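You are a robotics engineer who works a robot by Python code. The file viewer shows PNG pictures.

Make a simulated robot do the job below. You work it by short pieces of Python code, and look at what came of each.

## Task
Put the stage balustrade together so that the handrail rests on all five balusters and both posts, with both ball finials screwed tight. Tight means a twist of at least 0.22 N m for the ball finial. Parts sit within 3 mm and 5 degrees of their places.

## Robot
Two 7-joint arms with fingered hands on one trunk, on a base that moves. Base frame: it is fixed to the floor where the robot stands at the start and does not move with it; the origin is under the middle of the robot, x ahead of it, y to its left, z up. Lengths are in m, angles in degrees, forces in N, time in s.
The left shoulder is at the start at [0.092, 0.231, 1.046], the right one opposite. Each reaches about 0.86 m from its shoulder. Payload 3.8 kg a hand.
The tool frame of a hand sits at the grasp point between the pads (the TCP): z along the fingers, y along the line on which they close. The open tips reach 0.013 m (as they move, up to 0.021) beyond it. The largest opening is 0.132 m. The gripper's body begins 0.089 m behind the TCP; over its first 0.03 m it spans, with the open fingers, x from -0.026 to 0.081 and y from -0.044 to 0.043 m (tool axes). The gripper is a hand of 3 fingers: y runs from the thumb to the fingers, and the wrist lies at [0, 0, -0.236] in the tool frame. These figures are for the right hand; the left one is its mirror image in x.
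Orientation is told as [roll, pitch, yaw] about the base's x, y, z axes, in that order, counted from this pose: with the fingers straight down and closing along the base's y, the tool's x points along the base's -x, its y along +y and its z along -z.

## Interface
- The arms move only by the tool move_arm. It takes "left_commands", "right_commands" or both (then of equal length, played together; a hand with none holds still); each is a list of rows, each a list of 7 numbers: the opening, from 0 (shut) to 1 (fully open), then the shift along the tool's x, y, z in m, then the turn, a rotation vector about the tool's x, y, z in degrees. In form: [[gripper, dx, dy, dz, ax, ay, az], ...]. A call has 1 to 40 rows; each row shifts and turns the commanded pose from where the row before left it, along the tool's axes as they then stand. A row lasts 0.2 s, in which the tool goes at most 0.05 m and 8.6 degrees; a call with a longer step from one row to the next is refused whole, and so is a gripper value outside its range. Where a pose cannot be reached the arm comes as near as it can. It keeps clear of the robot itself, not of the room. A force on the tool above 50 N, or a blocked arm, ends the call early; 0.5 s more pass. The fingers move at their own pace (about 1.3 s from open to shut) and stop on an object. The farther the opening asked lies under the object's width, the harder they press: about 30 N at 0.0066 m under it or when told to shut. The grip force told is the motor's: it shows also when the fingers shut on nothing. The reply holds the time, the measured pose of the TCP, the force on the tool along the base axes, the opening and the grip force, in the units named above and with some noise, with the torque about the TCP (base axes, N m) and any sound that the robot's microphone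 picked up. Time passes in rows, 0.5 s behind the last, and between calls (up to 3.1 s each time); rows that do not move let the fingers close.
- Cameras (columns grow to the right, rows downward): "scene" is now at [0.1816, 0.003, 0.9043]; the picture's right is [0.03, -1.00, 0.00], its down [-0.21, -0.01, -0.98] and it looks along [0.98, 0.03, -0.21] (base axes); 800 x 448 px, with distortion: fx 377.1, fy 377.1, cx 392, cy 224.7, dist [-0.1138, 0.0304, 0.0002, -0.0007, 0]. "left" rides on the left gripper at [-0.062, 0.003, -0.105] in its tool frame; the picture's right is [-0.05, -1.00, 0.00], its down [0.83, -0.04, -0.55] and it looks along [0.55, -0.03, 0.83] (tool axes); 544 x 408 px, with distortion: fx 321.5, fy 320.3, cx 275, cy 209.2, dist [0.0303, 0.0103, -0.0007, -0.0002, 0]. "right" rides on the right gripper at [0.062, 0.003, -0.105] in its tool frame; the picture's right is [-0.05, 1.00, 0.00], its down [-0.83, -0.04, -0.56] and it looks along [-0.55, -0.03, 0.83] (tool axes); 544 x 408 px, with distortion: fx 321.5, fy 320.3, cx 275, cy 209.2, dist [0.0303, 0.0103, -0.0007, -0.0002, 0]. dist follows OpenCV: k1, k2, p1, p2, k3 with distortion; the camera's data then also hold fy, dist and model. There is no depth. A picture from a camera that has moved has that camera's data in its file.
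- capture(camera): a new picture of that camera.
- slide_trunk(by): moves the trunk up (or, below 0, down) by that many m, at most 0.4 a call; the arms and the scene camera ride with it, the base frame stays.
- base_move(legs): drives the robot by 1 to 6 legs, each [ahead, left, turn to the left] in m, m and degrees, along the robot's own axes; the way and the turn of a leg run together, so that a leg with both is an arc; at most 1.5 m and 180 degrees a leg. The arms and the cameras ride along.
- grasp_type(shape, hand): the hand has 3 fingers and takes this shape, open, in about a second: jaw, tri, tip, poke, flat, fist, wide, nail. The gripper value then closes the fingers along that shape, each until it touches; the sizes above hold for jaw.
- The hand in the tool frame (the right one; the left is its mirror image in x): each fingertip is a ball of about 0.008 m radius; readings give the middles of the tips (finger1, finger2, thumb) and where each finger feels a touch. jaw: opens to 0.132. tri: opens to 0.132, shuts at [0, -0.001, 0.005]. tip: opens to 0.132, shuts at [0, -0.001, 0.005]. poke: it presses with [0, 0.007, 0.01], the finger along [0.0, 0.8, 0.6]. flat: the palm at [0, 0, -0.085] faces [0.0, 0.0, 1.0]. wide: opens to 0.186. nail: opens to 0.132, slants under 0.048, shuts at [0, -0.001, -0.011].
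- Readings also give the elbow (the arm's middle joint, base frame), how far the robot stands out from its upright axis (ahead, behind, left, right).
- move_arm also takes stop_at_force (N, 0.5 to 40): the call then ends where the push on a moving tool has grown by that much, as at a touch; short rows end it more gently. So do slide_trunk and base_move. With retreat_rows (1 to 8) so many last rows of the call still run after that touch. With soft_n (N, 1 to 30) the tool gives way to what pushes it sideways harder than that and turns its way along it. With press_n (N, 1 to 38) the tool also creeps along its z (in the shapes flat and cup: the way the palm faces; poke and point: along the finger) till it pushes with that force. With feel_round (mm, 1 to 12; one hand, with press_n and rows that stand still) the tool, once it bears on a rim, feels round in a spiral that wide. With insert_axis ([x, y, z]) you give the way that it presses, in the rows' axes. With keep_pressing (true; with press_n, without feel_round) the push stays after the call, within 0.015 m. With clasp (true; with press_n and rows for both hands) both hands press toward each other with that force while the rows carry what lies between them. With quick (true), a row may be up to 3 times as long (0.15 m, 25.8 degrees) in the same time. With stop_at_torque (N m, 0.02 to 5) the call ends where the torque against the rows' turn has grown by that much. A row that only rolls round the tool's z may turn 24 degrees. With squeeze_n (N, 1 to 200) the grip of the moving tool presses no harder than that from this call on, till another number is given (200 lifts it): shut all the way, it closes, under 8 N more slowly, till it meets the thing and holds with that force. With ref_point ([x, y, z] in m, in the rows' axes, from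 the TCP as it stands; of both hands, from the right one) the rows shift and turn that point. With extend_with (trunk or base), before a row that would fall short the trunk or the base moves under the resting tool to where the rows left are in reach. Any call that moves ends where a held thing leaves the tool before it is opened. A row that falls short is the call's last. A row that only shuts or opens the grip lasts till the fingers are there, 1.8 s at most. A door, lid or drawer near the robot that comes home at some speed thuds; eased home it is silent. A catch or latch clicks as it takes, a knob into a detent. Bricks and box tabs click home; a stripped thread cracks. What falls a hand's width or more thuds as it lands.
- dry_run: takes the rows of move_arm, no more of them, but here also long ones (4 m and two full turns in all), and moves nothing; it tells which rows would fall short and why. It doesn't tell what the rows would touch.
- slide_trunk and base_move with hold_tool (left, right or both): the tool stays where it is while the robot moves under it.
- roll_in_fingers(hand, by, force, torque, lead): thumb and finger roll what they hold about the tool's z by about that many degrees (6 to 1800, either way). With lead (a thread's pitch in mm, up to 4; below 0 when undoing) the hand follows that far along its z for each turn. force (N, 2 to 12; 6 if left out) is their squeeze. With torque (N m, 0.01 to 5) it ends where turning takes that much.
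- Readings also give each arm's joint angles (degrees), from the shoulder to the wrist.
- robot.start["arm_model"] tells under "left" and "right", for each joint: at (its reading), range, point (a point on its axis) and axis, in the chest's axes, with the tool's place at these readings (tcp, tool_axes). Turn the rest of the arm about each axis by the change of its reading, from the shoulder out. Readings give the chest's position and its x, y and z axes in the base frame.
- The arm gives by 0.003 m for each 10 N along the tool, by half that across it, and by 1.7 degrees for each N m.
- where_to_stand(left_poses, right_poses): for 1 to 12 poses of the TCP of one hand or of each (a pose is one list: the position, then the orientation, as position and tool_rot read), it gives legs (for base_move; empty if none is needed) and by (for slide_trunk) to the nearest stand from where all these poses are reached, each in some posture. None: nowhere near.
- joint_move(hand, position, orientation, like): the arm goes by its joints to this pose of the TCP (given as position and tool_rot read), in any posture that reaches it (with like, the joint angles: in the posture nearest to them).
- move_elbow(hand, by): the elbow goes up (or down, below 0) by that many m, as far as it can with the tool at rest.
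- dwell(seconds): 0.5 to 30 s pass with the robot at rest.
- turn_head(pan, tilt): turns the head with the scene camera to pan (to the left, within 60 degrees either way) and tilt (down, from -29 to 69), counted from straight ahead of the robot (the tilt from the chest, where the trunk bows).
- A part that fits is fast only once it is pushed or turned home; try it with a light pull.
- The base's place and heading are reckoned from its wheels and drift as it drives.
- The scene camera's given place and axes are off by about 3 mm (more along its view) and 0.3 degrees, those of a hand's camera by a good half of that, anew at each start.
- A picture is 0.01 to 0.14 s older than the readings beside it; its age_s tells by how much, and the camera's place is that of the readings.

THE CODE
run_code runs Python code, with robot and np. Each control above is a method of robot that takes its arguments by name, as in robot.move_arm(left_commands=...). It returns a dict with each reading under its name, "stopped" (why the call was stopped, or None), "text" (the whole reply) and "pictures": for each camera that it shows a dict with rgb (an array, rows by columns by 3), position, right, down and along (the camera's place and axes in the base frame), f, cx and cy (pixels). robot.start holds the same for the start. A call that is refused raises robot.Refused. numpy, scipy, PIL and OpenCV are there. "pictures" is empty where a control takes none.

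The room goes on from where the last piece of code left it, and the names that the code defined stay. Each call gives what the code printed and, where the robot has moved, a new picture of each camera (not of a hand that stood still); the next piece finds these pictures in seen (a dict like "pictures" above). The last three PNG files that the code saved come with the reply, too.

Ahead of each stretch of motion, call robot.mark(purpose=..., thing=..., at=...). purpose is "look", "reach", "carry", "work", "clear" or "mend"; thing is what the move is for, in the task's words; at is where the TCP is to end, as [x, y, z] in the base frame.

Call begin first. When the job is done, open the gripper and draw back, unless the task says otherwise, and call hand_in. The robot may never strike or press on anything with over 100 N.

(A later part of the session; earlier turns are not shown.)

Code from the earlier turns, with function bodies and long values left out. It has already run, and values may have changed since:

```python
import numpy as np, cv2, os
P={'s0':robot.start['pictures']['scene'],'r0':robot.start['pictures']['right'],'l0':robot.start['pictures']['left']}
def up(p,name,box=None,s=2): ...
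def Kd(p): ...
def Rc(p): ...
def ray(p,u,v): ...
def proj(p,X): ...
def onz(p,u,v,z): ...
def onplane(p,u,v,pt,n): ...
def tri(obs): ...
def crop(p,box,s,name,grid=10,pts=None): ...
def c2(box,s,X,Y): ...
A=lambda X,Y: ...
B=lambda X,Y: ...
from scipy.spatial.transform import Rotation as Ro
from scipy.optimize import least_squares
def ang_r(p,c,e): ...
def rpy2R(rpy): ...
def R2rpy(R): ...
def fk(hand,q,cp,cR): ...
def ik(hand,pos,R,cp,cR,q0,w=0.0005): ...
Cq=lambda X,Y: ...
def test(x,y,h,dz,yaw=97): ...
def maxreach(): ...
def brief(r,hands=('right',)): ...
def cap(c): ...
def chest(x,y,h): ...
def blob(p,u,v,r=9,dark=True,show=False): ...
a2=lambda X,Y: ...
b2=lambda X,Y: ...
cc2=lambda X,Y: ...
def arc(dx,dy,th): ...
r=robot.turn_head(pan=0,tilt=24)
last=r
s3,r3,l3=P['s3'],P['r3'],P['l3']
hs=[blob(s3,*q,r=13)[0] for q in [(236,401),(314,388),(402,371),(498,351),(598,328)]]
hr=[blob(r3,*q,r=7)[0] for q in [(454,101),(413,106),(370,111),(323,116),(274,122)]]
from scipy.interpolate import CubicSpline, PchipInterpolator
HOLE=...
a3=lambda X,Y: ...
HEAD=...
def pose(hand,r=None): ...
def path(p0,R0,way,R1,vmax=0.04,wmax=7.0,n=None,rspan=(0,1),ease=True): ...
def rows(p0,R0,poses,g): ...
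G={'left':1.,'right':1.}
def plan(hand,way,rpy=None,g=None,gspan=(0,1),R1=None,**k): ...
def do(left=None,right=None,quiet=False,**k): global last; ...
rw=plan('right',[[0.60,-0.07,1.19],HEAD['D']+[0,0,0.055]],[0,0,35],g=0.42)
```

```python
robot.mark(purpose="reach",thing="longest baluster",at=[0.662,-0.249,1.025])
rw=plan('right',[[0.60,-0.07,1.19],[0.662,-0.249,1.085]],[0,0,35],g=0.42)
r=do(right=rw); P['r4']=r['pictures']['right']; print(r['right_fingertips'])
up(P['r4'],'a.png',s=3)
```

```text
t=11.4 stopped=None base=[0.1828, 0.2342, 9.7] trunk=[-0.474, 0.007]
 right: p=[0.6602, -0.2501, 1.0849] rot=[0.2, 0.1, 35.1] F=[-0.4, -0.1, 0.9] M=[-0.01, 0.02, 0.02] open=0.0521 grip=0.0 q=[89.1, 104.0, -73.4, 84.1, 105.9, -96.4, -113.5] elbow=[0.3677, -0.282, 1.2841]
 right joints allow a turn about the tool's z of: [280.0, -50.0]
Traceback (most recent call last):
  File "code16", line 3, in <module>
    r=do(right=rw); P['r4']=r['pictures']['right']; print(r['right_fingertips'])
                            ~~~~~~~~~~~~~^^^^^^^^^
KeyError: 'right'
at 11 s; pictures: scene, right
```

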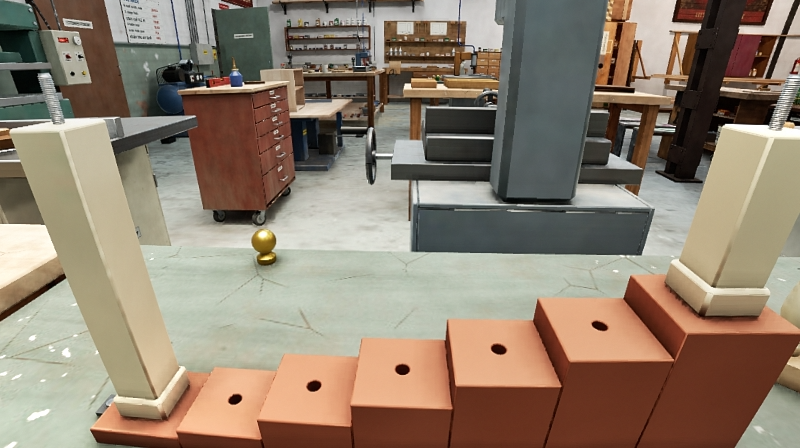

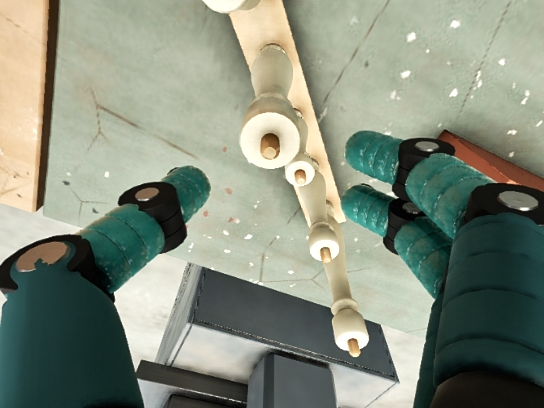

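```python
P['r4']=r4=cap('right'); P['s4']=s4=cap('scene'); print(last['right_fingertips'], last['chest position'], last['chest axes'])
print([onz(s4,*blob(s4,*proj(s4,HOLE[k])[0],r=13)[0],HOLE[k][2])-HOLE[k] for k in 'DAEBC'])
crop(r4,(200,30,400,230),6,'a.png',10); crop(r4,(280,200,400,370),6,'b.png',10)
```

```text
[[0.0116, 0.033, 0.004], [-0.0123, 0.0333, 0.005], [0.0004, -0.0335, 0.0033]] [0.1724, 0.2329, 1.176] [[0.9719, 0.1659, -0.1673], [-0.1682, 0.9857, 0.0], [0.1649, 0.0281, 0.9859]]
[array([0.    , 0.0001, 0.    ]), array([-0.0002,  0.0001,  0.    ]), array([ 0.    , -0.0001,  0.    ]), array([ 0.0004, -0.0002,  0.    ]), array([ 0.0006, -0.0005,  0.    ])]
at 11 s; pictures: a.png, b.png
```

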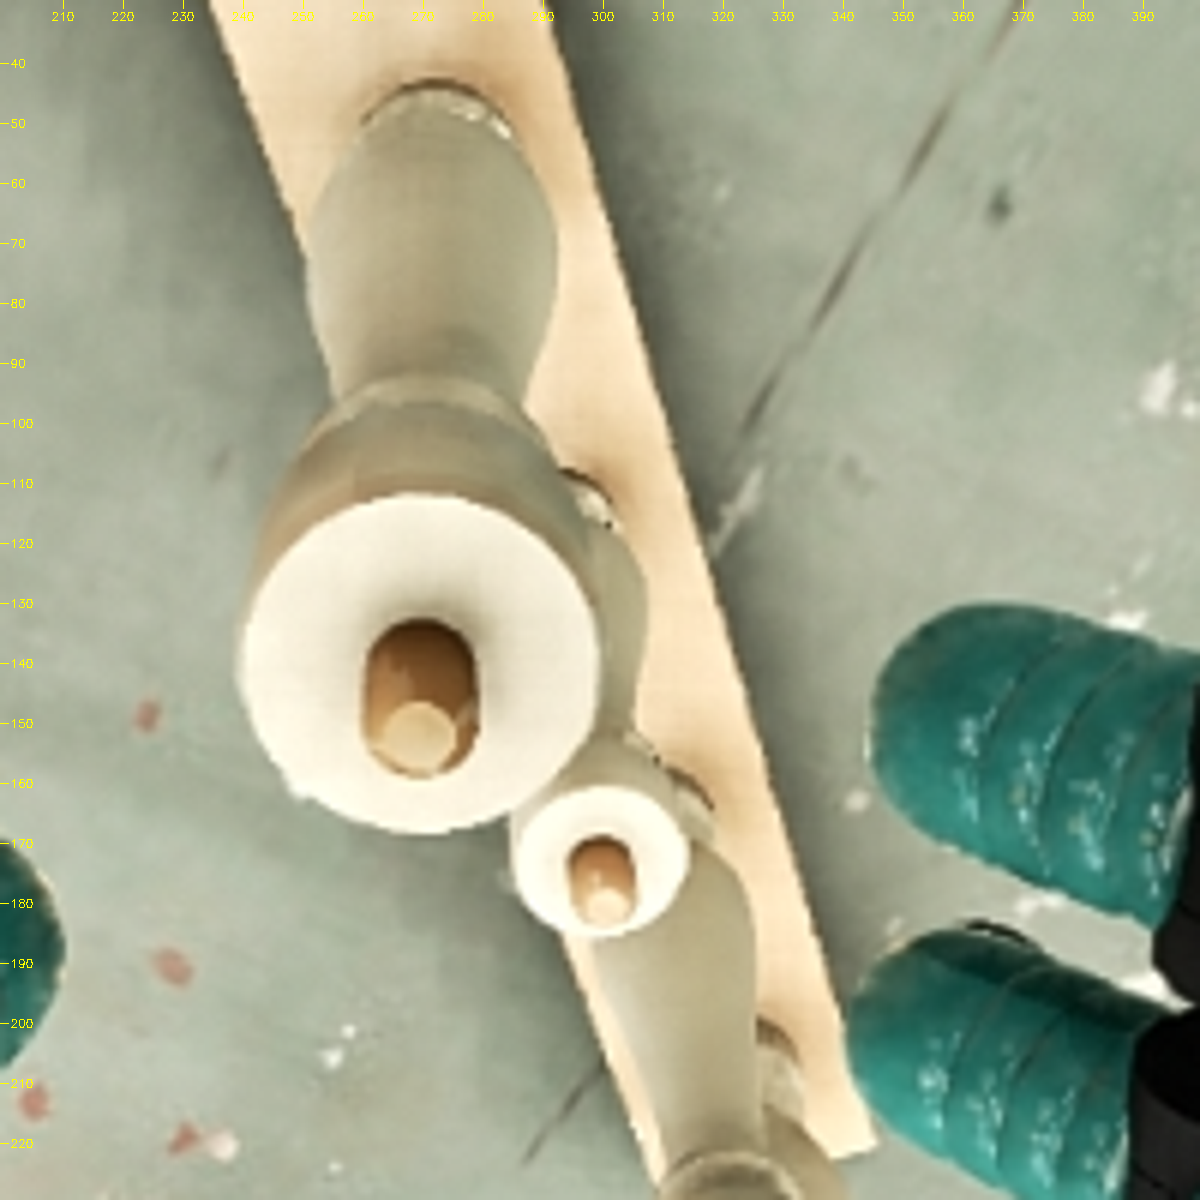

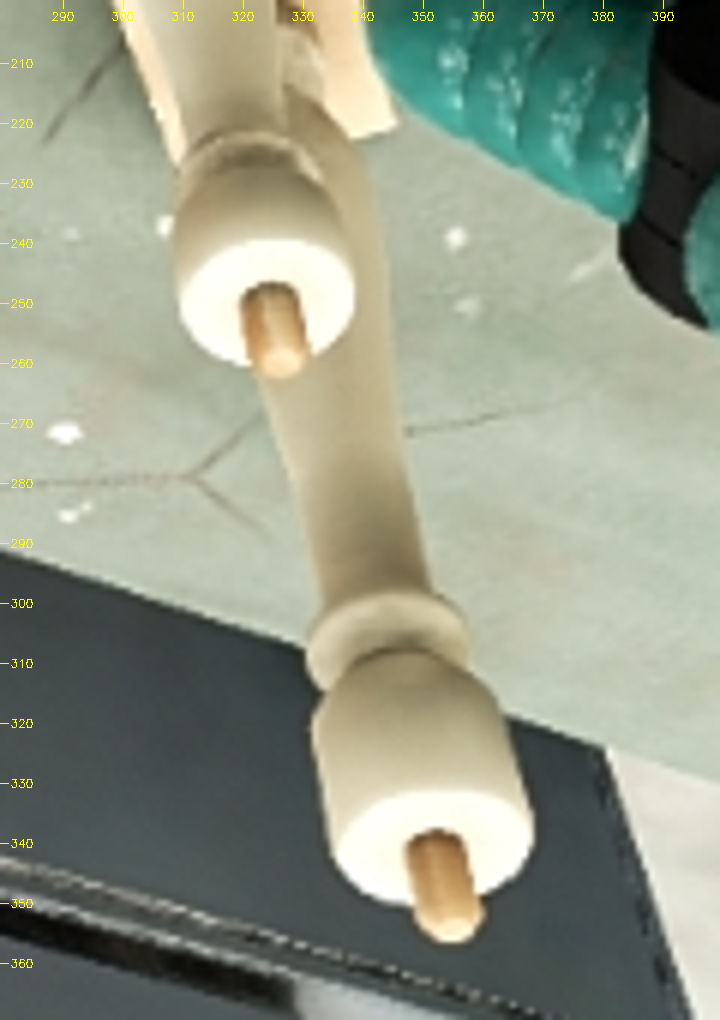

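```python
def circ(p,uv,z):
    X=np.array([onz(p,u,v,z) for u,v in uv])[:,:2]
    s=np.linalg.lstsq(np.c_[2*X,np.ones(len(X))],(X**2).sum(1),rcond=None)[0]
    return np.r_[s[:2],z],np.sqrt(s[2]+s[0]**2+s[1]**2)
a4=lambda X,Y:c2((200,30),6,X,Y); b4=lambda X,Y:c2((280,200),6,X,Y)
for k,f,pts in [('D',a4,[(242,662),(599,662),(420,493),(420,834)]),('C',a4,[(516,862),(689,858),(602,786),(600,938)]),('B',b4,[(180,305),(355,298),(270,240),(268,366)]),('A',b4,[(331,850),(534,840),(438,790),(425,903)])]:
    c,rad=circ(r4,[f(*q) for q in pts],HEAD[k][2]); print(k,c,rad*2,c-HEAD[k])
    if k=='C': print(tri([(r4,*proj(r4,c)[0]),(r3,*a3(196,638))]))
    if k=='A': print(tri([(r4,*proj(r4,c)[0]),(r3,*a3(664,1185))]))
print('D foot',circ(r4,[a4(*q) for q in [(362,122),(395,88),(435,78),(478,90),(510,130)]],.7705))
print('dowel dia',np.linalg.norm(onz(r4,*a4(363,700),1.04)-onz(r4,*a4(480,700),1.04)),onz(r4,*a4(417,735),1.0448))
```

```text
D [ 0.6631 -0.2515  1.0308] 0.031213251153738415 [-0.0014 -0.0005  0.    ]
C [ 0.7086 -0.1924  0.9306] 0.0258633479642127 [-0.0026 -0.      0.    ]
(array([ 0.7093, -0.1914,  0.9272]), [array([ 0.2, -0.6]), array([0.1, 0.4])])
B [ 0.7547 -0.1346  0.9556] 0.027207335057939475 [-0.0027 -0.0012  0.    ]
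A [ 0.7997 -0.0771  1.0058] 0.030277603291975066 [-0.0036 -0.0026  0.    ]
(array([ 0.8031, -0.0723,  1.0007]), [array([ 0.5, -1.3]), array([-0.2,  0.9])])
D foot (array([ 0.6618, -0.2519,  0.7705]), np.float64(0.016756125853051237))
dowel dia 0.009722843681144629 [ 0.663  -0.2517  1.0448]
at 11 s; pictures: none, as the robot has not moved
```

```python
Rg=rpy2R([0,0,35]); tgt=np.array([0.663,-0.2515,1.0245])-Rg[:,1]*0.001
rw=plan('right',[tgt],[0,0,35],vmax=0.02)+[[0.0,0,0,0,0,0,0]]
r=do(right=rw,squeeze_n=25); print(r['right_fingertips']); print(r['text'][-400:])
P['r5']=r5=cap('right'); crop(r5,(150,20,420,290),4,'a.png',20)
```

```text
t=14.5 stopped=None base=[0.1828, 0.2342, 9.7] trunk=[-0.474, 0.007]
 right: p=[0.6664, -0.2519, 1.0236] rot=[-0.1, -0.2, 35.0] F=[0.5, 0.6, 0.3] M=[0.04, 0.0, -0.02] open=0.0252 grip=25.1 q=[82.4, 104.0, -76.1, 87.2, 106.2, -86.0, -113.2] elbow=[0.3673, -0.285, 1.2737]
 right_touch: [[0.0094, 0.015, 0.0057], [-0.0083, 0.0157, 0.0051], [-0.0003, -0.0156, 0.0042]]
 right joints allow a turn about the tool's z of: [280.0, -60.0]
[[0.0123, 0.0204, 0.0054], [-0.0119, 0.02, 0.0045], [0.0001, -0.0218, 0.0038]]
113.2]
right_elbow: [0.3673, -0.285, 1.2737]
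right joints allow a turn about the tool's z of: [280.0, -60.0]
trunk travel left (down, up): [-0.474, 0.007]
robot x, y, heading: [0.1828, 0.2342, 9.7]
stands out: [0.435, 0.28, 0.436, 0.626]
chest position: [0.1727, 0.2328, 1.1759]
chest axes: [[0.9718, 0.1659, -0.1678], [-0.1682, 0.9857, 0.0001], [0.1654, 0.0281, 0.9858]]
head pan, tilt: [-0.1, 24.1]
at 14 s; pictures: scene, right, a.png
```

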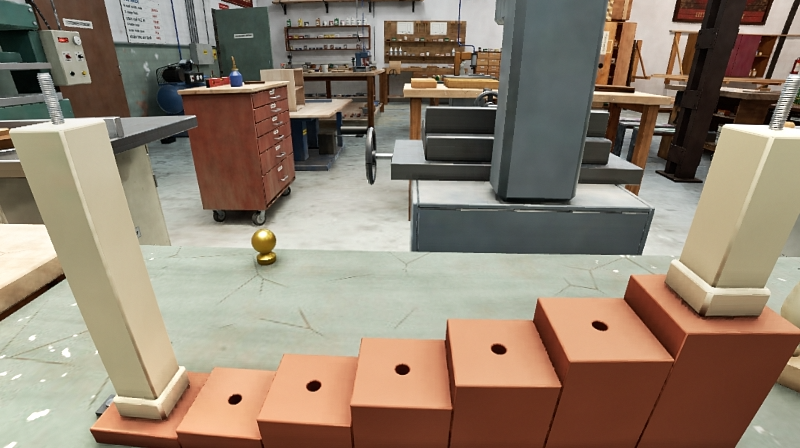

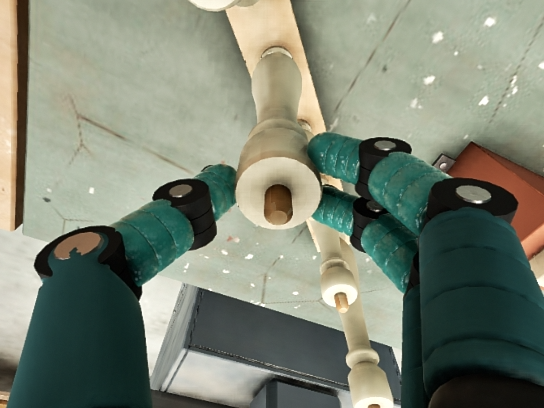

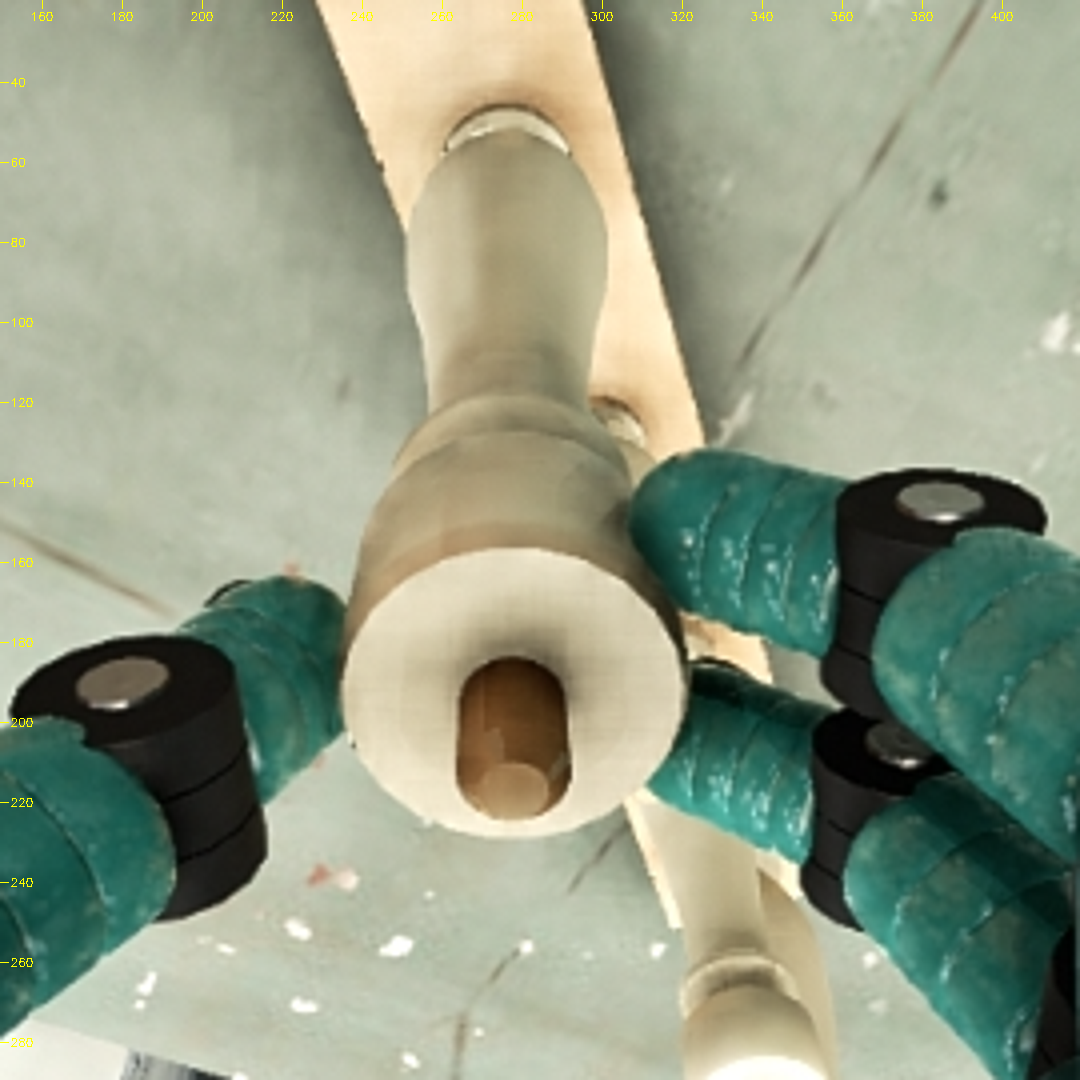

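```python
a5=lambda X,Y:c2((150,20),4,X,Y)
hc,hr_=circ(r5,[a5(*q) for q in [(344,692),(686,692),(515,548),(517,837)]],1.0298); print('head',hc,hr_*2)
fc,fr=circ(r5,[a5(*q) for q in [(444,150),(465,119),(507,104),(548,119),(570,152)]],.7705); print('foot',fc,fr*2)
p,R=pose('right'); print('in hand',R.T@(hc-p),R.T@(fc-p))
INH=(R.T@(hc-p),R.T@(fc-p))
robot.mark(purpose="carry",thing="longest baluster",at=[0.5985,0.4583,1.024])
z0=p[2]
ps=path(p,R,[p+[0,0,0.036]],R,vmax=0.012)
R1=rpy2R([0,0,97]); tip=R1@INH[1]; end=np.r_[HOLE['D'][:2]-tip[:2],z0+0.036]
ps2=path(ps[-1][0],R,[[0.645,-0.215,z0+.065],[0.565,-0.05,z0+.09],[0.545,0.12,z0+.095],[0.555,0.33,z0+.09],[end[0]-.005,end[1]-.015,z0+.062],end],R1)
rw=rows(p,R,ps+ps2,0); print(len(rw),end); print(robot.dry_run(right_commands=rw)['text'])
```

```text
head [ 0.6632 -0.2525  1.0298] 0.030802942900973705
foot [ 0.664  -0.2519  0.7705] 0.034685790346123645
in hand [ 0.0029  0.0013 -0.0062] [0.0029 0.0018 0.2531]
28 [0.5999 0.4614 1.0596]
right hand would fall short: row 23, 24, 25 (row 23: the arm would meet the other arm; short by 0.013 m and 1.0 degrees; another posture of the arm reaches the last pose; with extend_with the robot looks for a place from which the rows are in reach)
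right fingertips at the last pose, as now bent (base frame): [[0.581, 0.447, 1.054], [0.578, 0.471, 1.054], [0.621, 0.464, 1.055]]
at 14 s; pictures: scene
```

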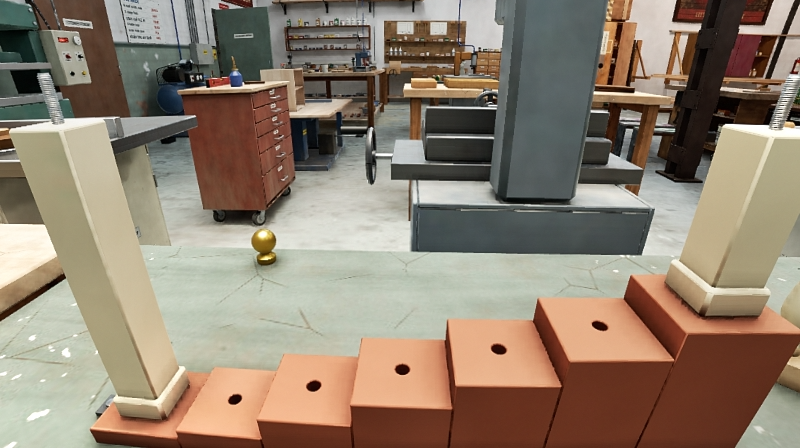

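```python
rwR=rows(p,R,ps+ps2,0)
pl,Rl=pose('left')
psl=path(pl,Rl,[[0.44,0.60,1.22],[0.40,0.70,1.03]],rpy2R([0,0,98]),n=20)
rwL=rows(pl,Rl,psl,1.0)+[[1.,0,0,0,0,0,0]]*(len(rwR)-20)
print(np.abs(np.array(rwL)).max(0))
print(robot.dry_run(right_commands=rwR,left_commands=rwL)['text'])
```

```text
[1.     0.0095 0.0227 0.0229 0.     0.     4.9556]
every row is in reach
left fingertips at the last pose, as now bent (base frame): [[0.326, 0.701, 1.024], [0.33, 0.677, 1.024], [0.475, 0.71, 1.026]]
right fingertips at the last pose, as now bent (base frame): [[0.581, 0.447, 1.054], [0.578, 0.471, 1.054], [0.621, 0.464, 1.055]]
at 14 s; pictures: scene
```

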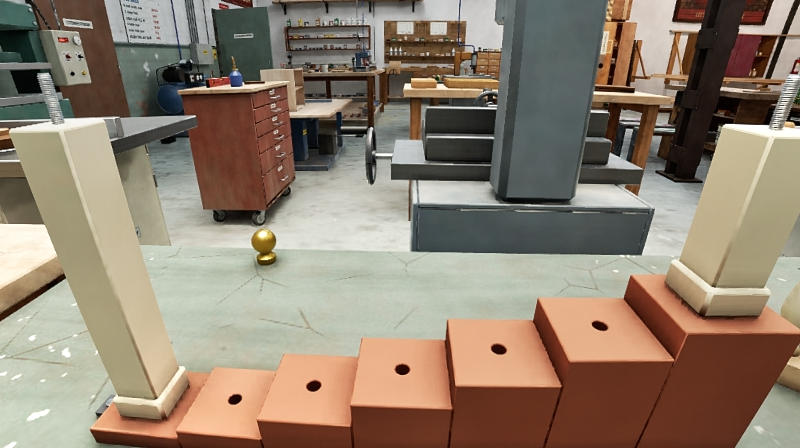

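```python
r=do(right=rows(p,R,ps,0)); print(r['right_fingertips'])
P['r6']=r6=cap('right'); crop(r6,(150,0,420,290),4,'a.png',20)
```

```text
t=16.1 stopped=None base=[0.1828, 0.2342, 9.7] trunk=[-0.474, 0.007]
 right: p=[0.6642, -0.2514, 1.0606] rot=[-0.1, -0.3, 35.0] F=[-0.7, 0.1, -0.9] M=[0.02, -0.02, -0.01] open=0.0256 grip=25.0 q=[86.7, 103.4, -76.0, 85.0, 106.0, -91.4, -113.4] elbow=[0.3676, -0.2846, 1.2787]
 right_touch: [[0.009, 0.0146, 0.0044], [-0.0082, 0.0151, 0.005], [-0.0013, -0.017, 0.0039]]
 right joints allow a turn about the tool's z of: [280.0, -50.0]
[[0.0124, 0.019, 0.0048], [-0.012, 0.0192, 0.005], [0.0006, -0.021, 0.0033]]
at 16 s; pictures: scene, right, a.png
```

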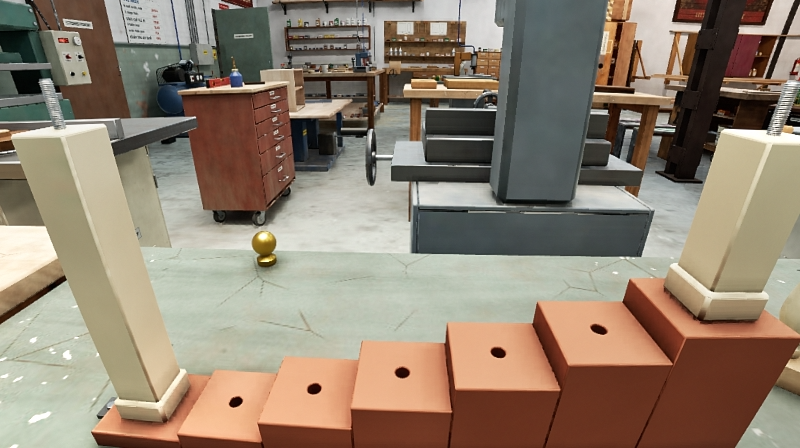

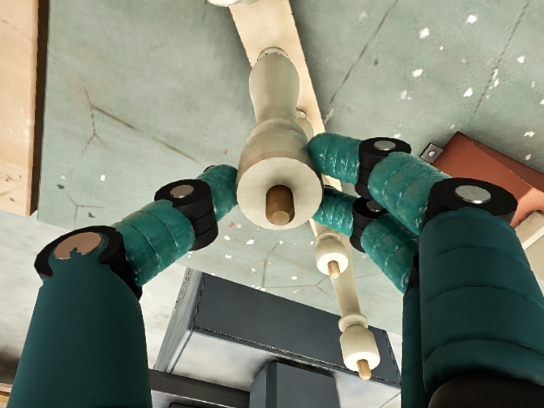

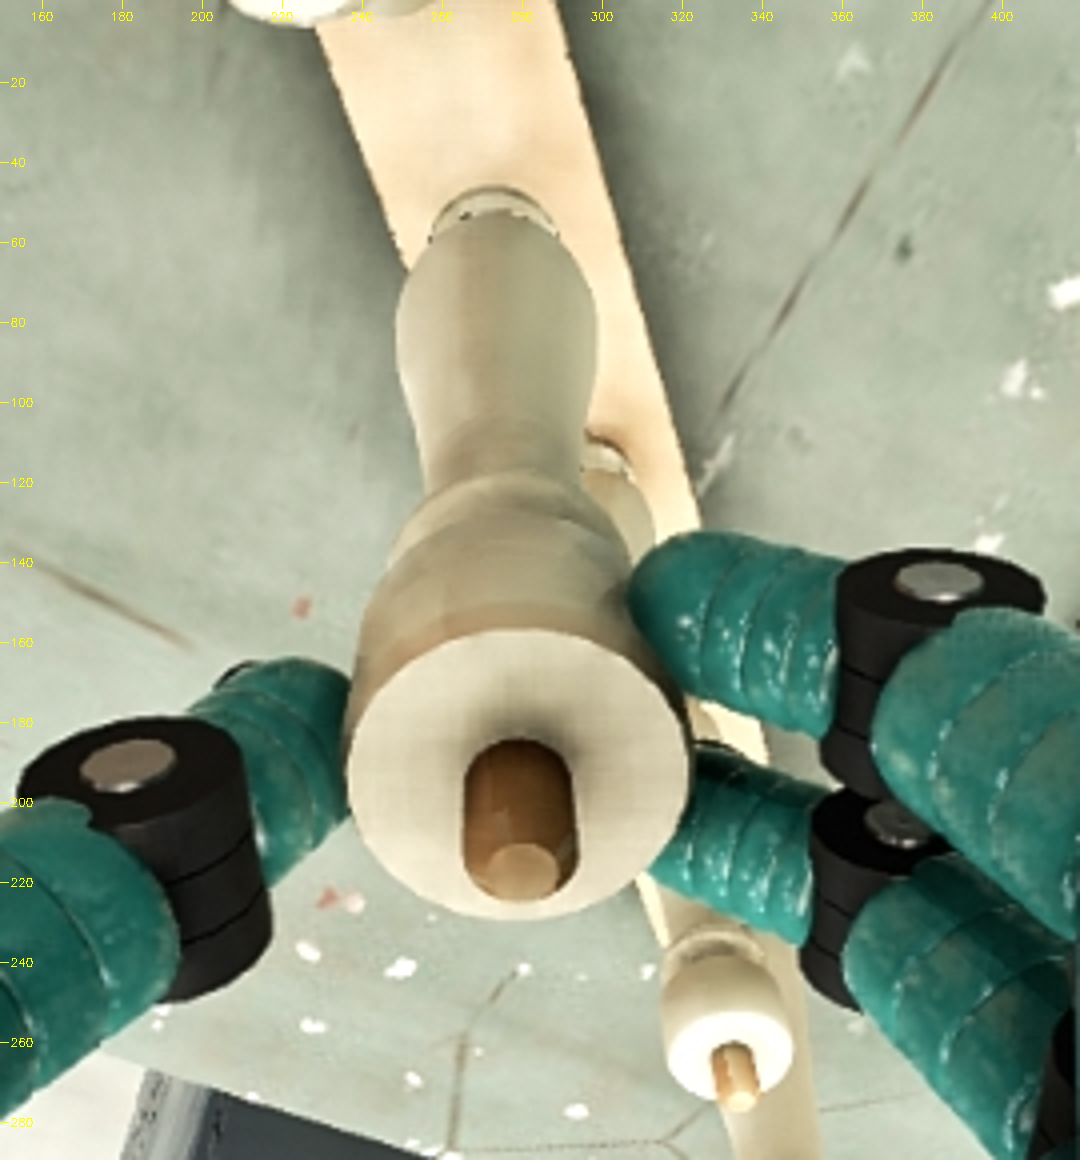

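```python
rwR=rows(ps[-1][0],R,ps2,0)
psl=path(pl,Rl,[[0.44,0.60,1.22],[0.40,0.70,1.03]],rpy2R([0,0,98]),n=17)
rwL=rows(pl,Rl,psl,1.0)+[[1.,0,0,0,0,0,0]]*(len(rwR)-17)
t=robot.dry_run(right_commands=rwR,left_commands=rwL)['text']; print(t)
if t.startswith('every'):
    r=do(left=rwL,right=rwR)
    P['s7']=s7=cap('scene'); P['r7']=r7=cap('right'); P['l7']=l7=cap('left')
    crop(s7,(170,300,300,430),8,'a.png',10); crop(r7,(150,0,420,290),4,'b.png',20)
```

```text
every row is in reach
left fingertips at the last pose, as now bent (base frame): [[0.327, 0.701, 1.024], [0.33, 0.677, 1.024], [0.476, 0.71, 1.026]]
right fingertips at the last pose, as now bent (base frame): [[0.582, 0.447, 1.054], [0.579, 0.471, 1.054], [0.62, 0.464, 1.056]]
t=21.0 stopped=None base=[0.1828, 0.2342, 9.7] trunk=[-0.474, 0.007]
 left: p=[0.4024, 0.6993, 1.0309] rot=[-0.3, 0.0, 97.8] F=[0.4, 0.5, -0.1] M=[-0.03, 0.03, 0.01] open=0.1321 grip=0.0 q=[121.9, 116.8, -109.5, 126.7, -76.3, 86.1, 28.8] elbow=[0.114, 0.7786, 1.2791]
 right: p=[0.5975, 0.4611, 1.0588] rot=[0.0, 0.3, 96.7] F=[-0.1, 0.3, -1.3] M=[0.06, -0.02, 0.03] open=0.0256 grip=24.9 q=[116.1, 7.7, -75.3, 53.5, 103.5, -93.8, -106.7] elbow=[0.5176, 0.1769, 1.2686]
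 right_touch: [[0.0094, 0.0144, 0.0051], [-0.0081, 0.015, 0.0053], [-0.0008, -0.0155, 0.0033]]
 left joints allow a turn about the tool's z of: [200.0, -140.0]
 right joints allow a turn about the tool's z of: [300.0, -60.0]
at 21 s; pictures: scene, right, left, a.png, b.png
```

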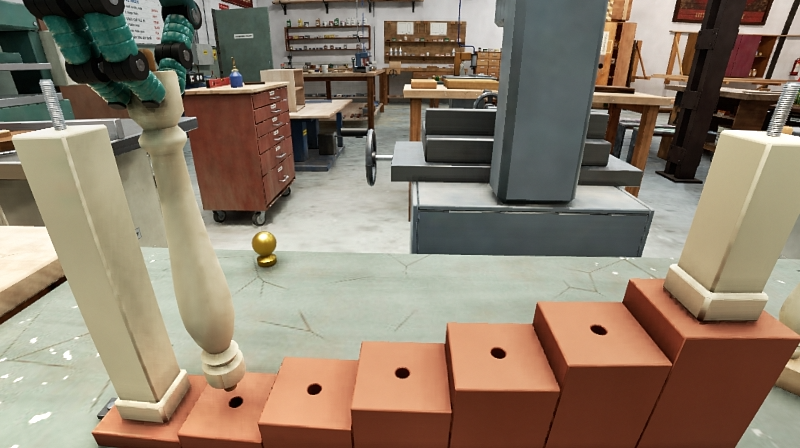

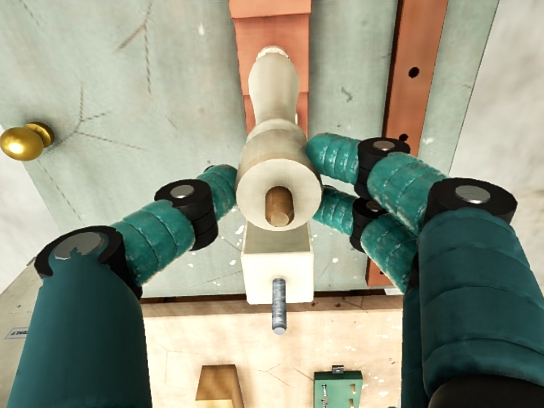

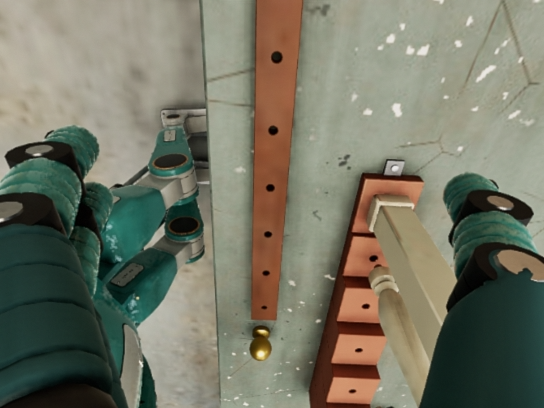

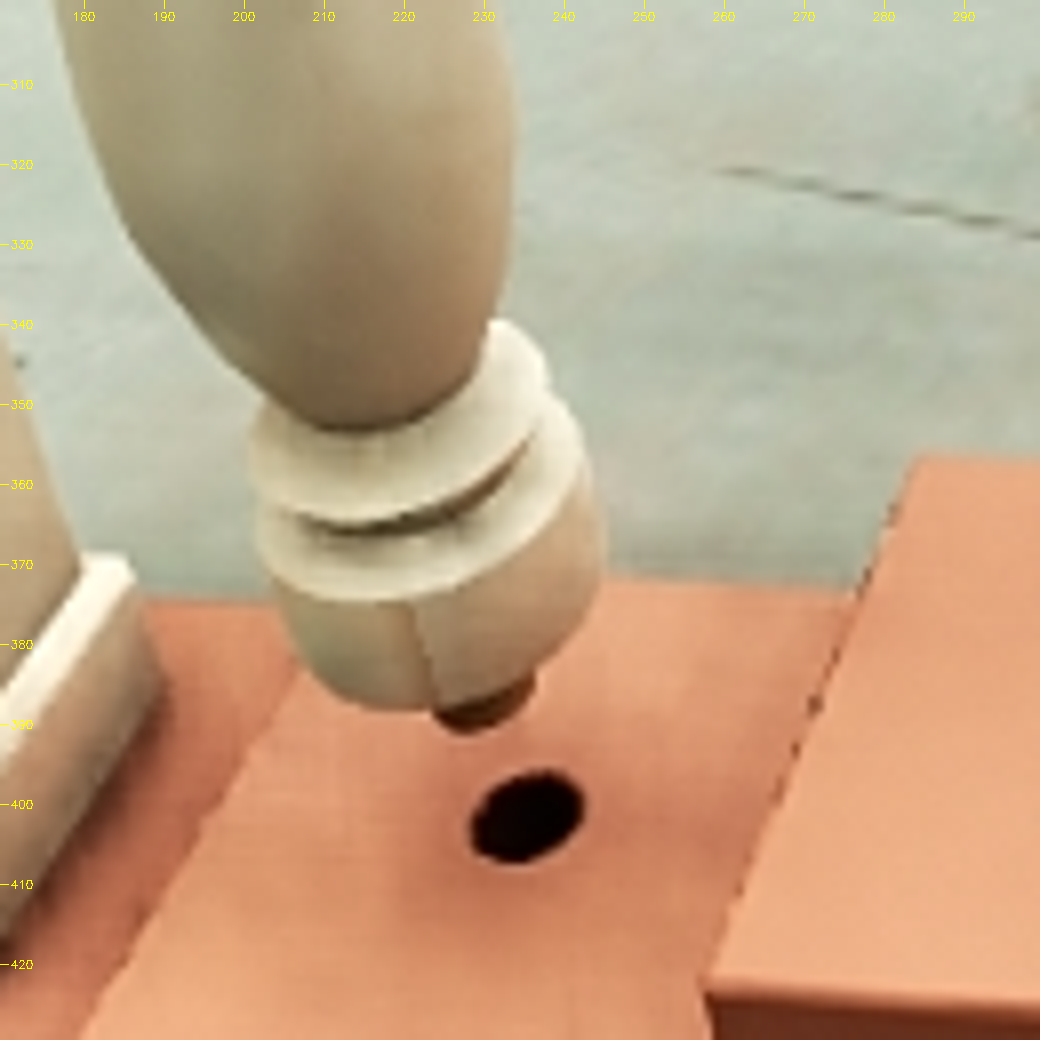

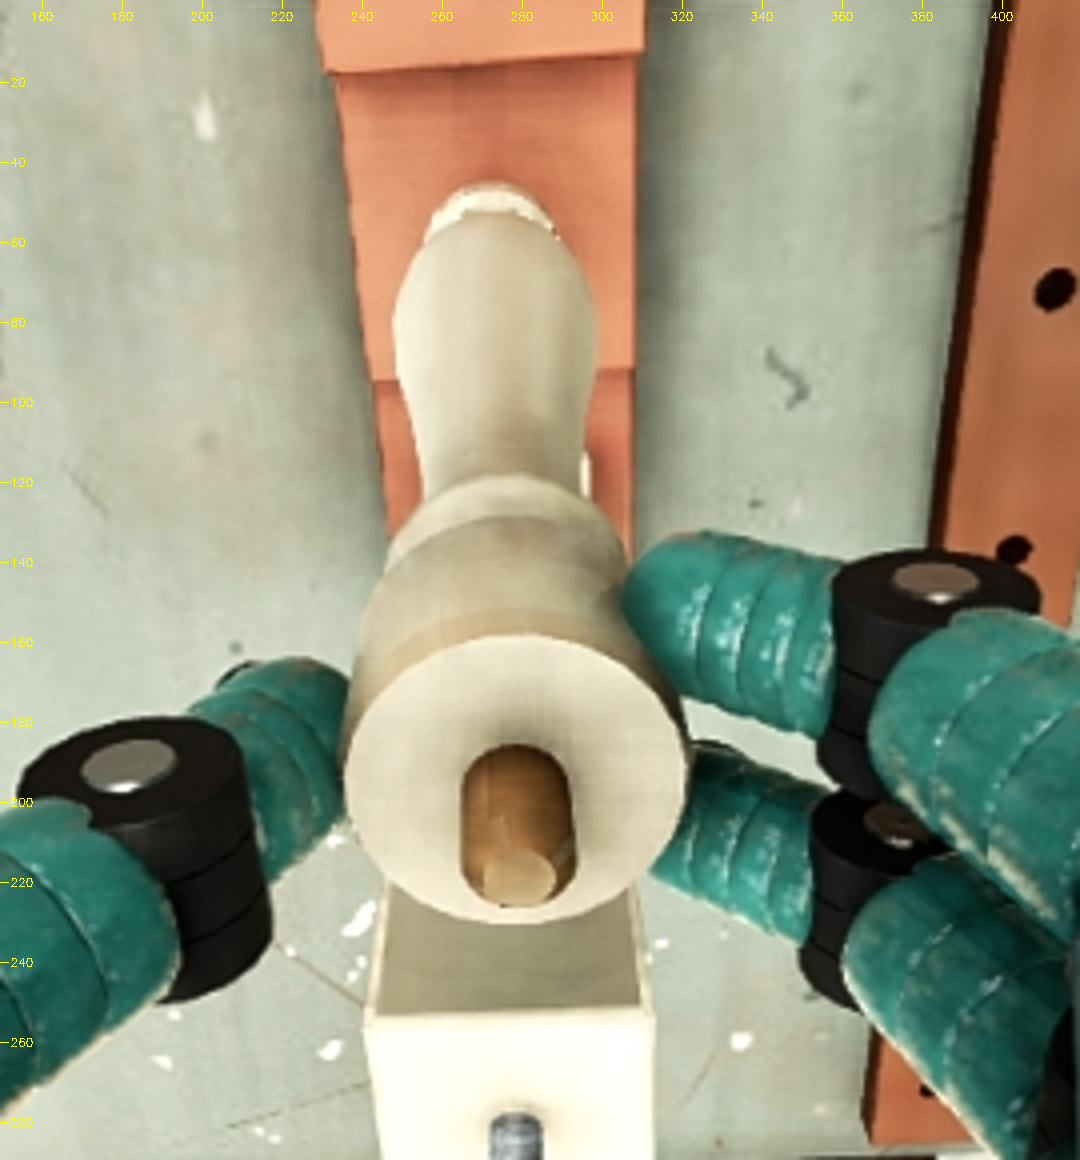

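```python
a7=lambda X,Y:c2((170,300),8,X,Y); b7=lambda X,Y:c2((150,0),4,X,Y)
pn,Rn=pose('right'); zf=0.7705+pn[2]-z0
def circr(p,uv,z,rad,c0):
    X=np.array([onz(p,u,v,z) for u,v in uv])[:,:2]
    s=least_squares(lambda c:np.linalg.norm(X-c,axis=1)-rad,np.array(c0)[:2]); return np.r_[s.x,z],np.abs(s.fun).max()
hole=onz(s7,*blob(s7,235.3,401,r=9)[0],.7703); print('hole',hole)
pts=[a7(*q) for q in [(305,665),(340,698),(400,712),(480,698),(540,668),(588,615)]]
print('scene foot',circ(s7,pts,zf),circr(s7,pts,zf,.0167,hole))
pts=[b7(*q) for q in [(428,235),(450,197),(492,182),(535,197),(557,235)]]
print('hand foot',circ(r7,pts,zf),circr(r7,pts,zf,.0167,hole))
print('hand head',circ(r7,[b7(*q) for q in [(347,778),(686,778),(517,634),(518,922)]],pn[2]+.0062))
print('step edges by hand',onz(r7,*b7(372,381),.7703),onz(r7,*b7(633,369),.7703),onz(r7,*b7(327,72),.7953),onz(r7,*b7(644,51),.7953))
print('stud',onz(r7,*b7(516,1130),1.03))
def ring(c,rad,n=16): return np.array([np.array(c)+[rad*np.cos(t),rad*np.sin(t),0] for t in np.linspace(0,2*np.pi,n,endpoint=False)])
hl=onz(l7,*blob(l7,373,258,r=6)[0],.7703); print('left hole',hl)
crop(l7,(345,235,425,315),12,'a.png',10,pts=proj(l7,ring(np.r_[hl[:2],zf],.0167)))
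crop(s7,(190,340,270,420),12,'b.png',10,pts=np.r_[proj(s7,ring(np.r_[hole[:2],zf],.0167)),proj(s7,ring(np.r_[hole[:2],zf-.018],.004,8))])
```

```text
hole [0.5987 0.4587 0.7703]
scene foot (array([0.5995, 0.4609, 0.8057]), np.float64(0.016985728648119383)) (array([0.5991, 0.4608, 0.8057]), np.float64(0.000225899008244438))
hand foot (array([0.6008, 0.4595, 0.8057]), np.float64(0.0172074895379336)) (array([0.6008, 0.4589, 0.8057]), np.float64(0.00034287710651534006))
hand head (array([0.5966, 0.4621, 1.065 ]), np.float64(0.015383345056879914))
step edges by hand [0.6343 0.5013 0.7703] [0.5574 0.4928 0.7703] [0.6437 0.4228 0.7953] [0.5668 0.4134 0.7953]
stud [0.5906 0.5425 1.03  ]
left hole [0.6001 0.4601 0.7703]
at 21 s; pictures: a.png, b.png
```

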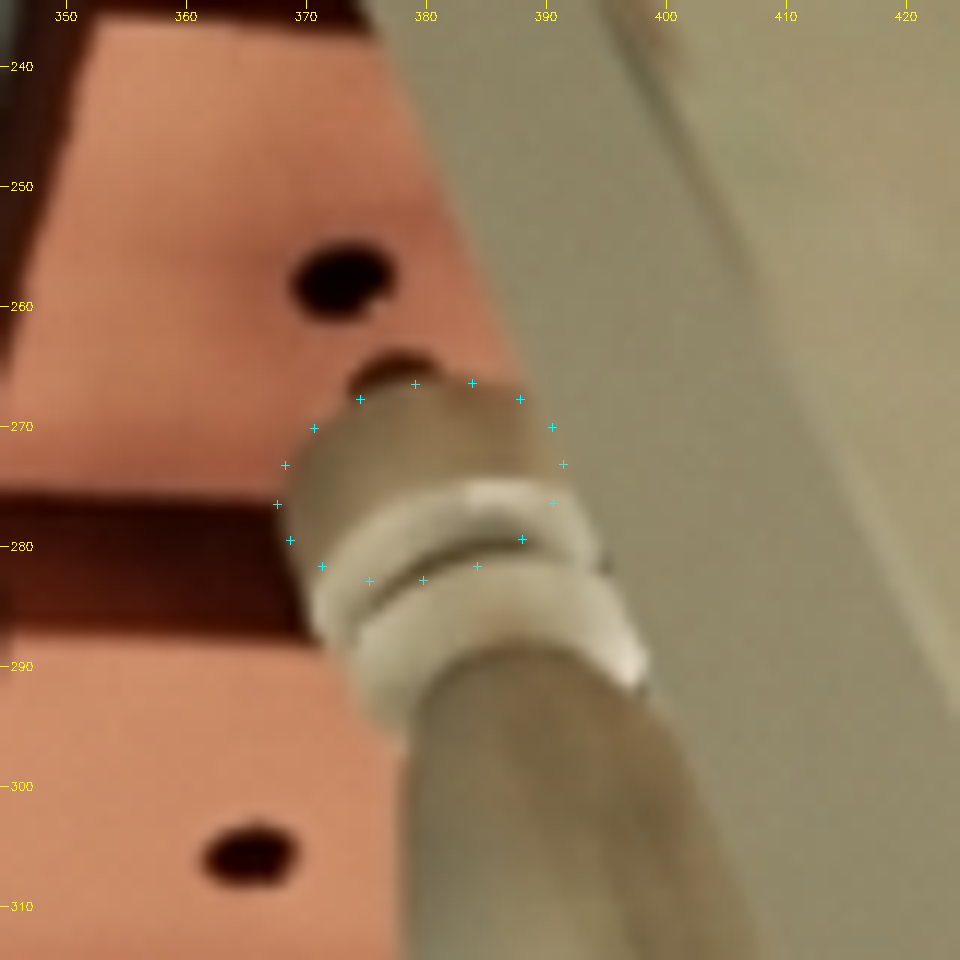

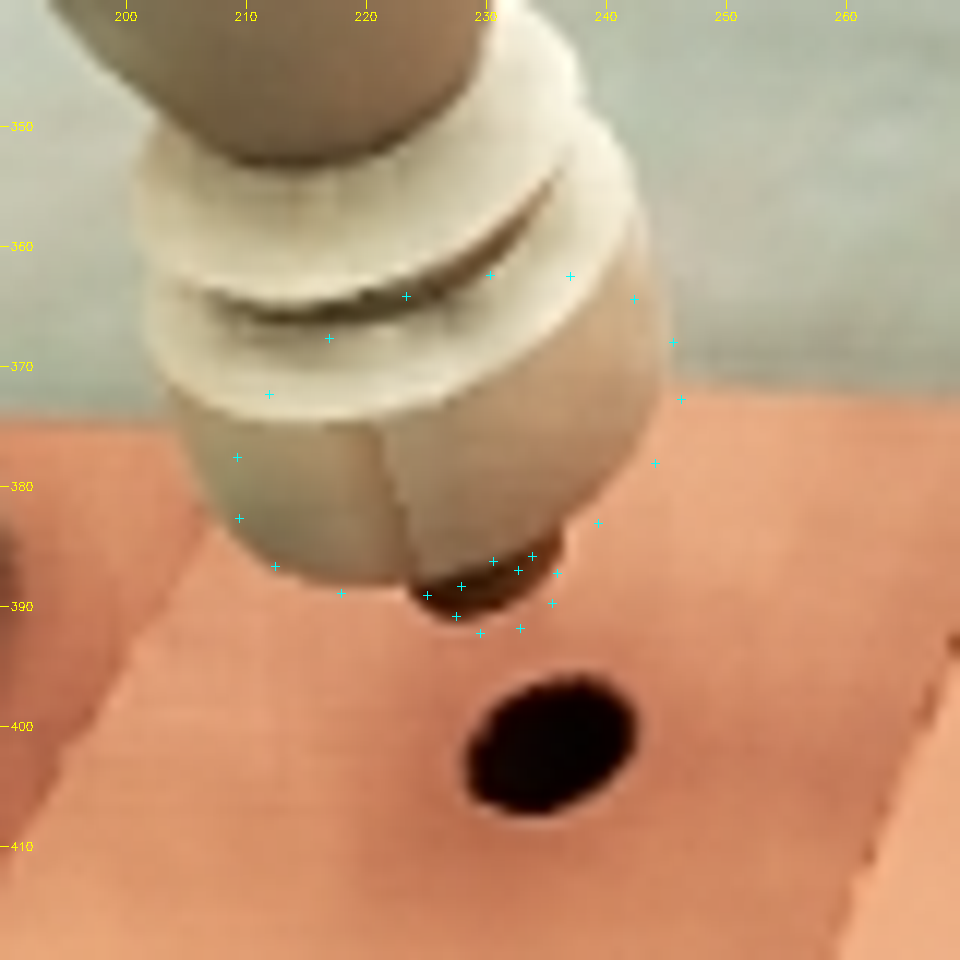

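```python
robot.mark(purpose="carry",thing="longest baluster",at=[0.597,0.4595,1.0235])
def lin(hand,steps,g=None):
    p,R=pose(hand); g=G[hand] if g is None else g
    return [[g]+[float(x) for x in R.T@np.array(s,float)]+[0,0,0] for s in steps]
rw=lin('right',[[-.0002,-.0009,-.004],[-.0002,-.0008,-.005]]+[[0,0,-.005]]*4+[[0,0,-.003]]*4)
r=do(right=rw,stop_at_force=6)
P['s8']=s8=cap('scene'); P['r8']=r8=cap('right'); P['l8']=l8=cap('left')
crop(s8,(190,340,290,440),8,'a.png',10)
```

```text
t=23.6 stopped=stopped in row 10 (right hand): the force on the tool changed by as much as was asked; the commanded pose now lies on the row's line, as far along as the tool got base=[0.1828, 0.2343, 9.7] trunk=[-0.475, 0.006]
 right: p=[0.5996, 0.4595, 1.0234] rot=[-0.1, 0.2, 96.7] F=[-0.6, -0.2, 0.0] M=[0.03, -0.04, 0.0] open=0.0257 grip=24.6 q=[112.3, 8.1, -76.3, 56.9, 100.8, -90.9, -105.1] elbow=[0.5256, 0.1721, 1.2483]
 right_touch: [[0.0087, 0.0132, 0.0048], [-0.008, 0.0147, 0.0054], [-0.0017, -0.0161, 0.0032]]
 right joints allow a turn about the tool's z of: [280.0, -60.0]
 stopped in row 10 (right hand): the force on the tool changed by as much as was asked; the commanded pose now lies on the row's line, as far along as the tool got
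at 24 s; pictures: scene, right, a.png
```

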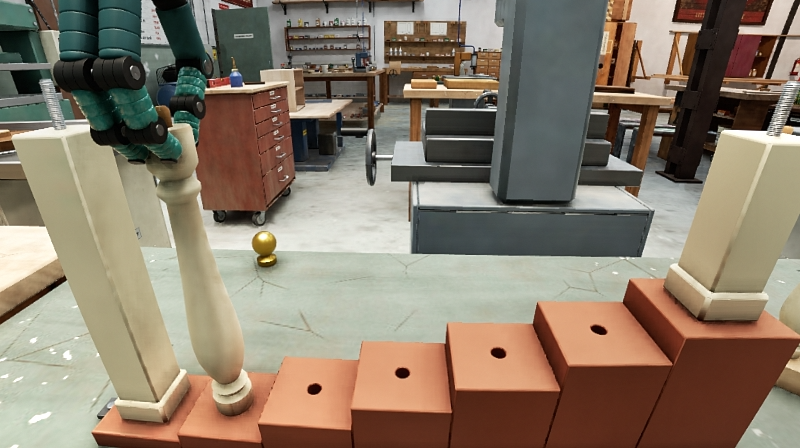

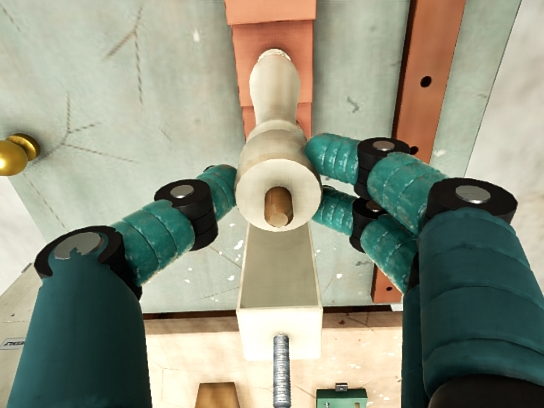

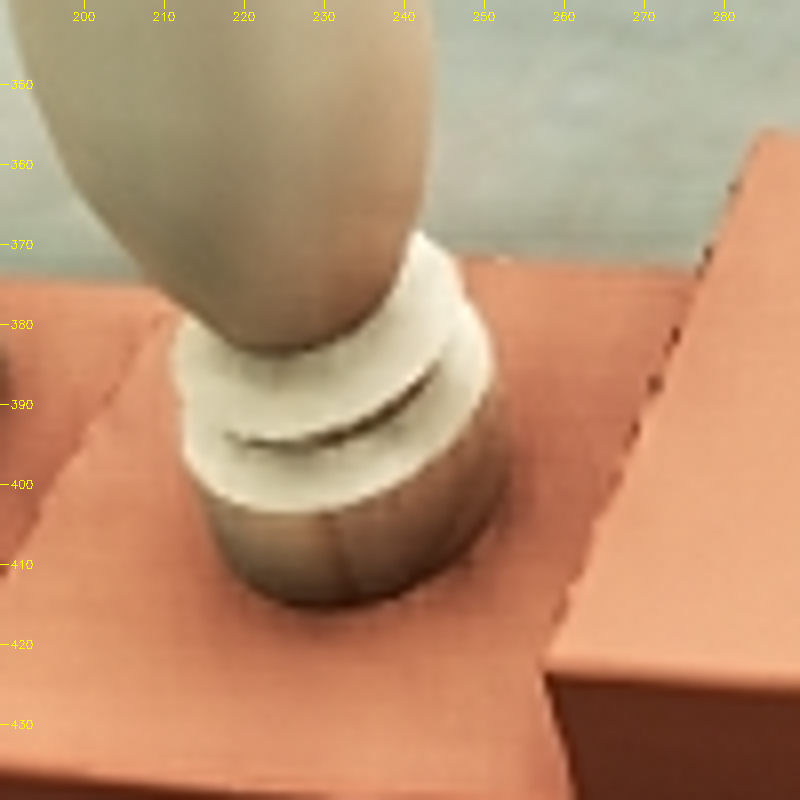

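```python
CMD={'right':(np.array([0.5985,0.4604,1.0234]),rpy2R([0,0,96.9])),'left':(np.array([0.40,0.70,1.03]),rpy2R([0,0,98]))}
def apply_rows(p,R,rw):
    p=p.copy()
    for x in rw:
        p=p+R@np.array(x[1:4]); R=R@Ro.from_rotvec(x[4:7],degrees=True).as_matrix()
    return p,R
def do(left=None,right=None,quiet=False,**k):
    global last
    a={}
    if left is not None: a['left_commands']=left
    if right is not None: a['right_commands']=right
    last=robot.move_arm(**a,**k)
    for h,rw in (('left',left),('right',right)):
        if rw is None: continue
        G[h]=rw[-1][0]
        if last['stopped'] is None and 'press_n' not in k and 'soft_n' not in k: CMD[h]=apply_rows(*CMD[h],rw)
        else:
            pm,Rm=pose(h); best=None
            for i in range(len(rw)):
                for f in np.linspace(0,1,11):
                    c=apply_rows(*apply_rows(*CMD[h],rw[:i]),[[0]+[f*x for x in rw[i][1:]]])
                    e=np.linalg.norm(c[0]-pm)+.1*Ro.from_matrix(c[1].T@Rm).magnitude()
                    if best is None or e<best[0]: best=(e,c)
            CMD[h]=best[1] if best[0]<.004 else (pm,Rm)
    if not quiet: brief(last,[h for h,c in(('left',left),('right',right)) if c is not None])
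    return last
def still(g,n=1): return [[g,0,0,0,0,0,0] for _ in range(n)]
def go_over(k,yaw=35,g=0.42):
    p,R=CMD['right']; t=HEAD[k]+[0,0,.055]
    way=[p+[0,0,.05],[p[0]+.15*(t[0]-p[0]),p[1]-.06,1.115],[p[0]+.75*(t[0]-p[0]),.04,1.125],t+[0,0.012,.03],t]
    return rows(p,R,path(p,R,way,rpy2R([0,0,yaw]),rspan=(.1,.92)),g)
HEAD.update(A=np.array([0.801,-0.0755,1.005]),B=np.array([0.7553,-0.134,0.955]),C=np.array([0.709,-0.1925,0.930]),E=np.array([0.617,-0.3105,0.980]))
robot.mark(purpose="clear",thing="longest baluster",at=[0.5985,0.46,1.075])
r=do(right=still(0.42),quiet=True); print(r['right_opening'])
robot.mark(purpose="reach",thing="second longest baluster",at=[0.801,-0.0755,1.0])
rw=go_over('A'); t=robot.dry_run(right_commands=rw)['text']; print(len(rw),t)
if t.startswith('every'):
    r=do(right=rw); P['r9']=r9=cap('right'); P['s9']=s9=cap('scene'); crop(r9,(200,30,400,230),6,'a.png',10)
```

```text
0.0546
19 every row is in reach
right fingertips at the last pose, as now bent (base frame): [[0.771, -0.054, 1.056], [0.791, -0.041, 1.056], [0.822, -0.106, 1.057]]
t=29.0 stopped=None base=[0.1828, 0.2343, 9.7] trunk=[-0.475, 0.006]
 right: p=[0.8033, -0.0764, 1.0611] rot=[-0.2, 0.0, 35.2] F=[0.0, 0.4, -0.2] M=[0.02, -0.02, 0.0] open=0.0555 grip=0.1 q=[97.1, 68.2, -77.6, 59.6, 100.1, -96.1, -102.7] elbow=[0.5193, -0.1643, 1.2619]
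 right joints allow a turn about the tool's z of: [270.0, -70.0]
at 29 s; pictures: scene, right, a.png
```

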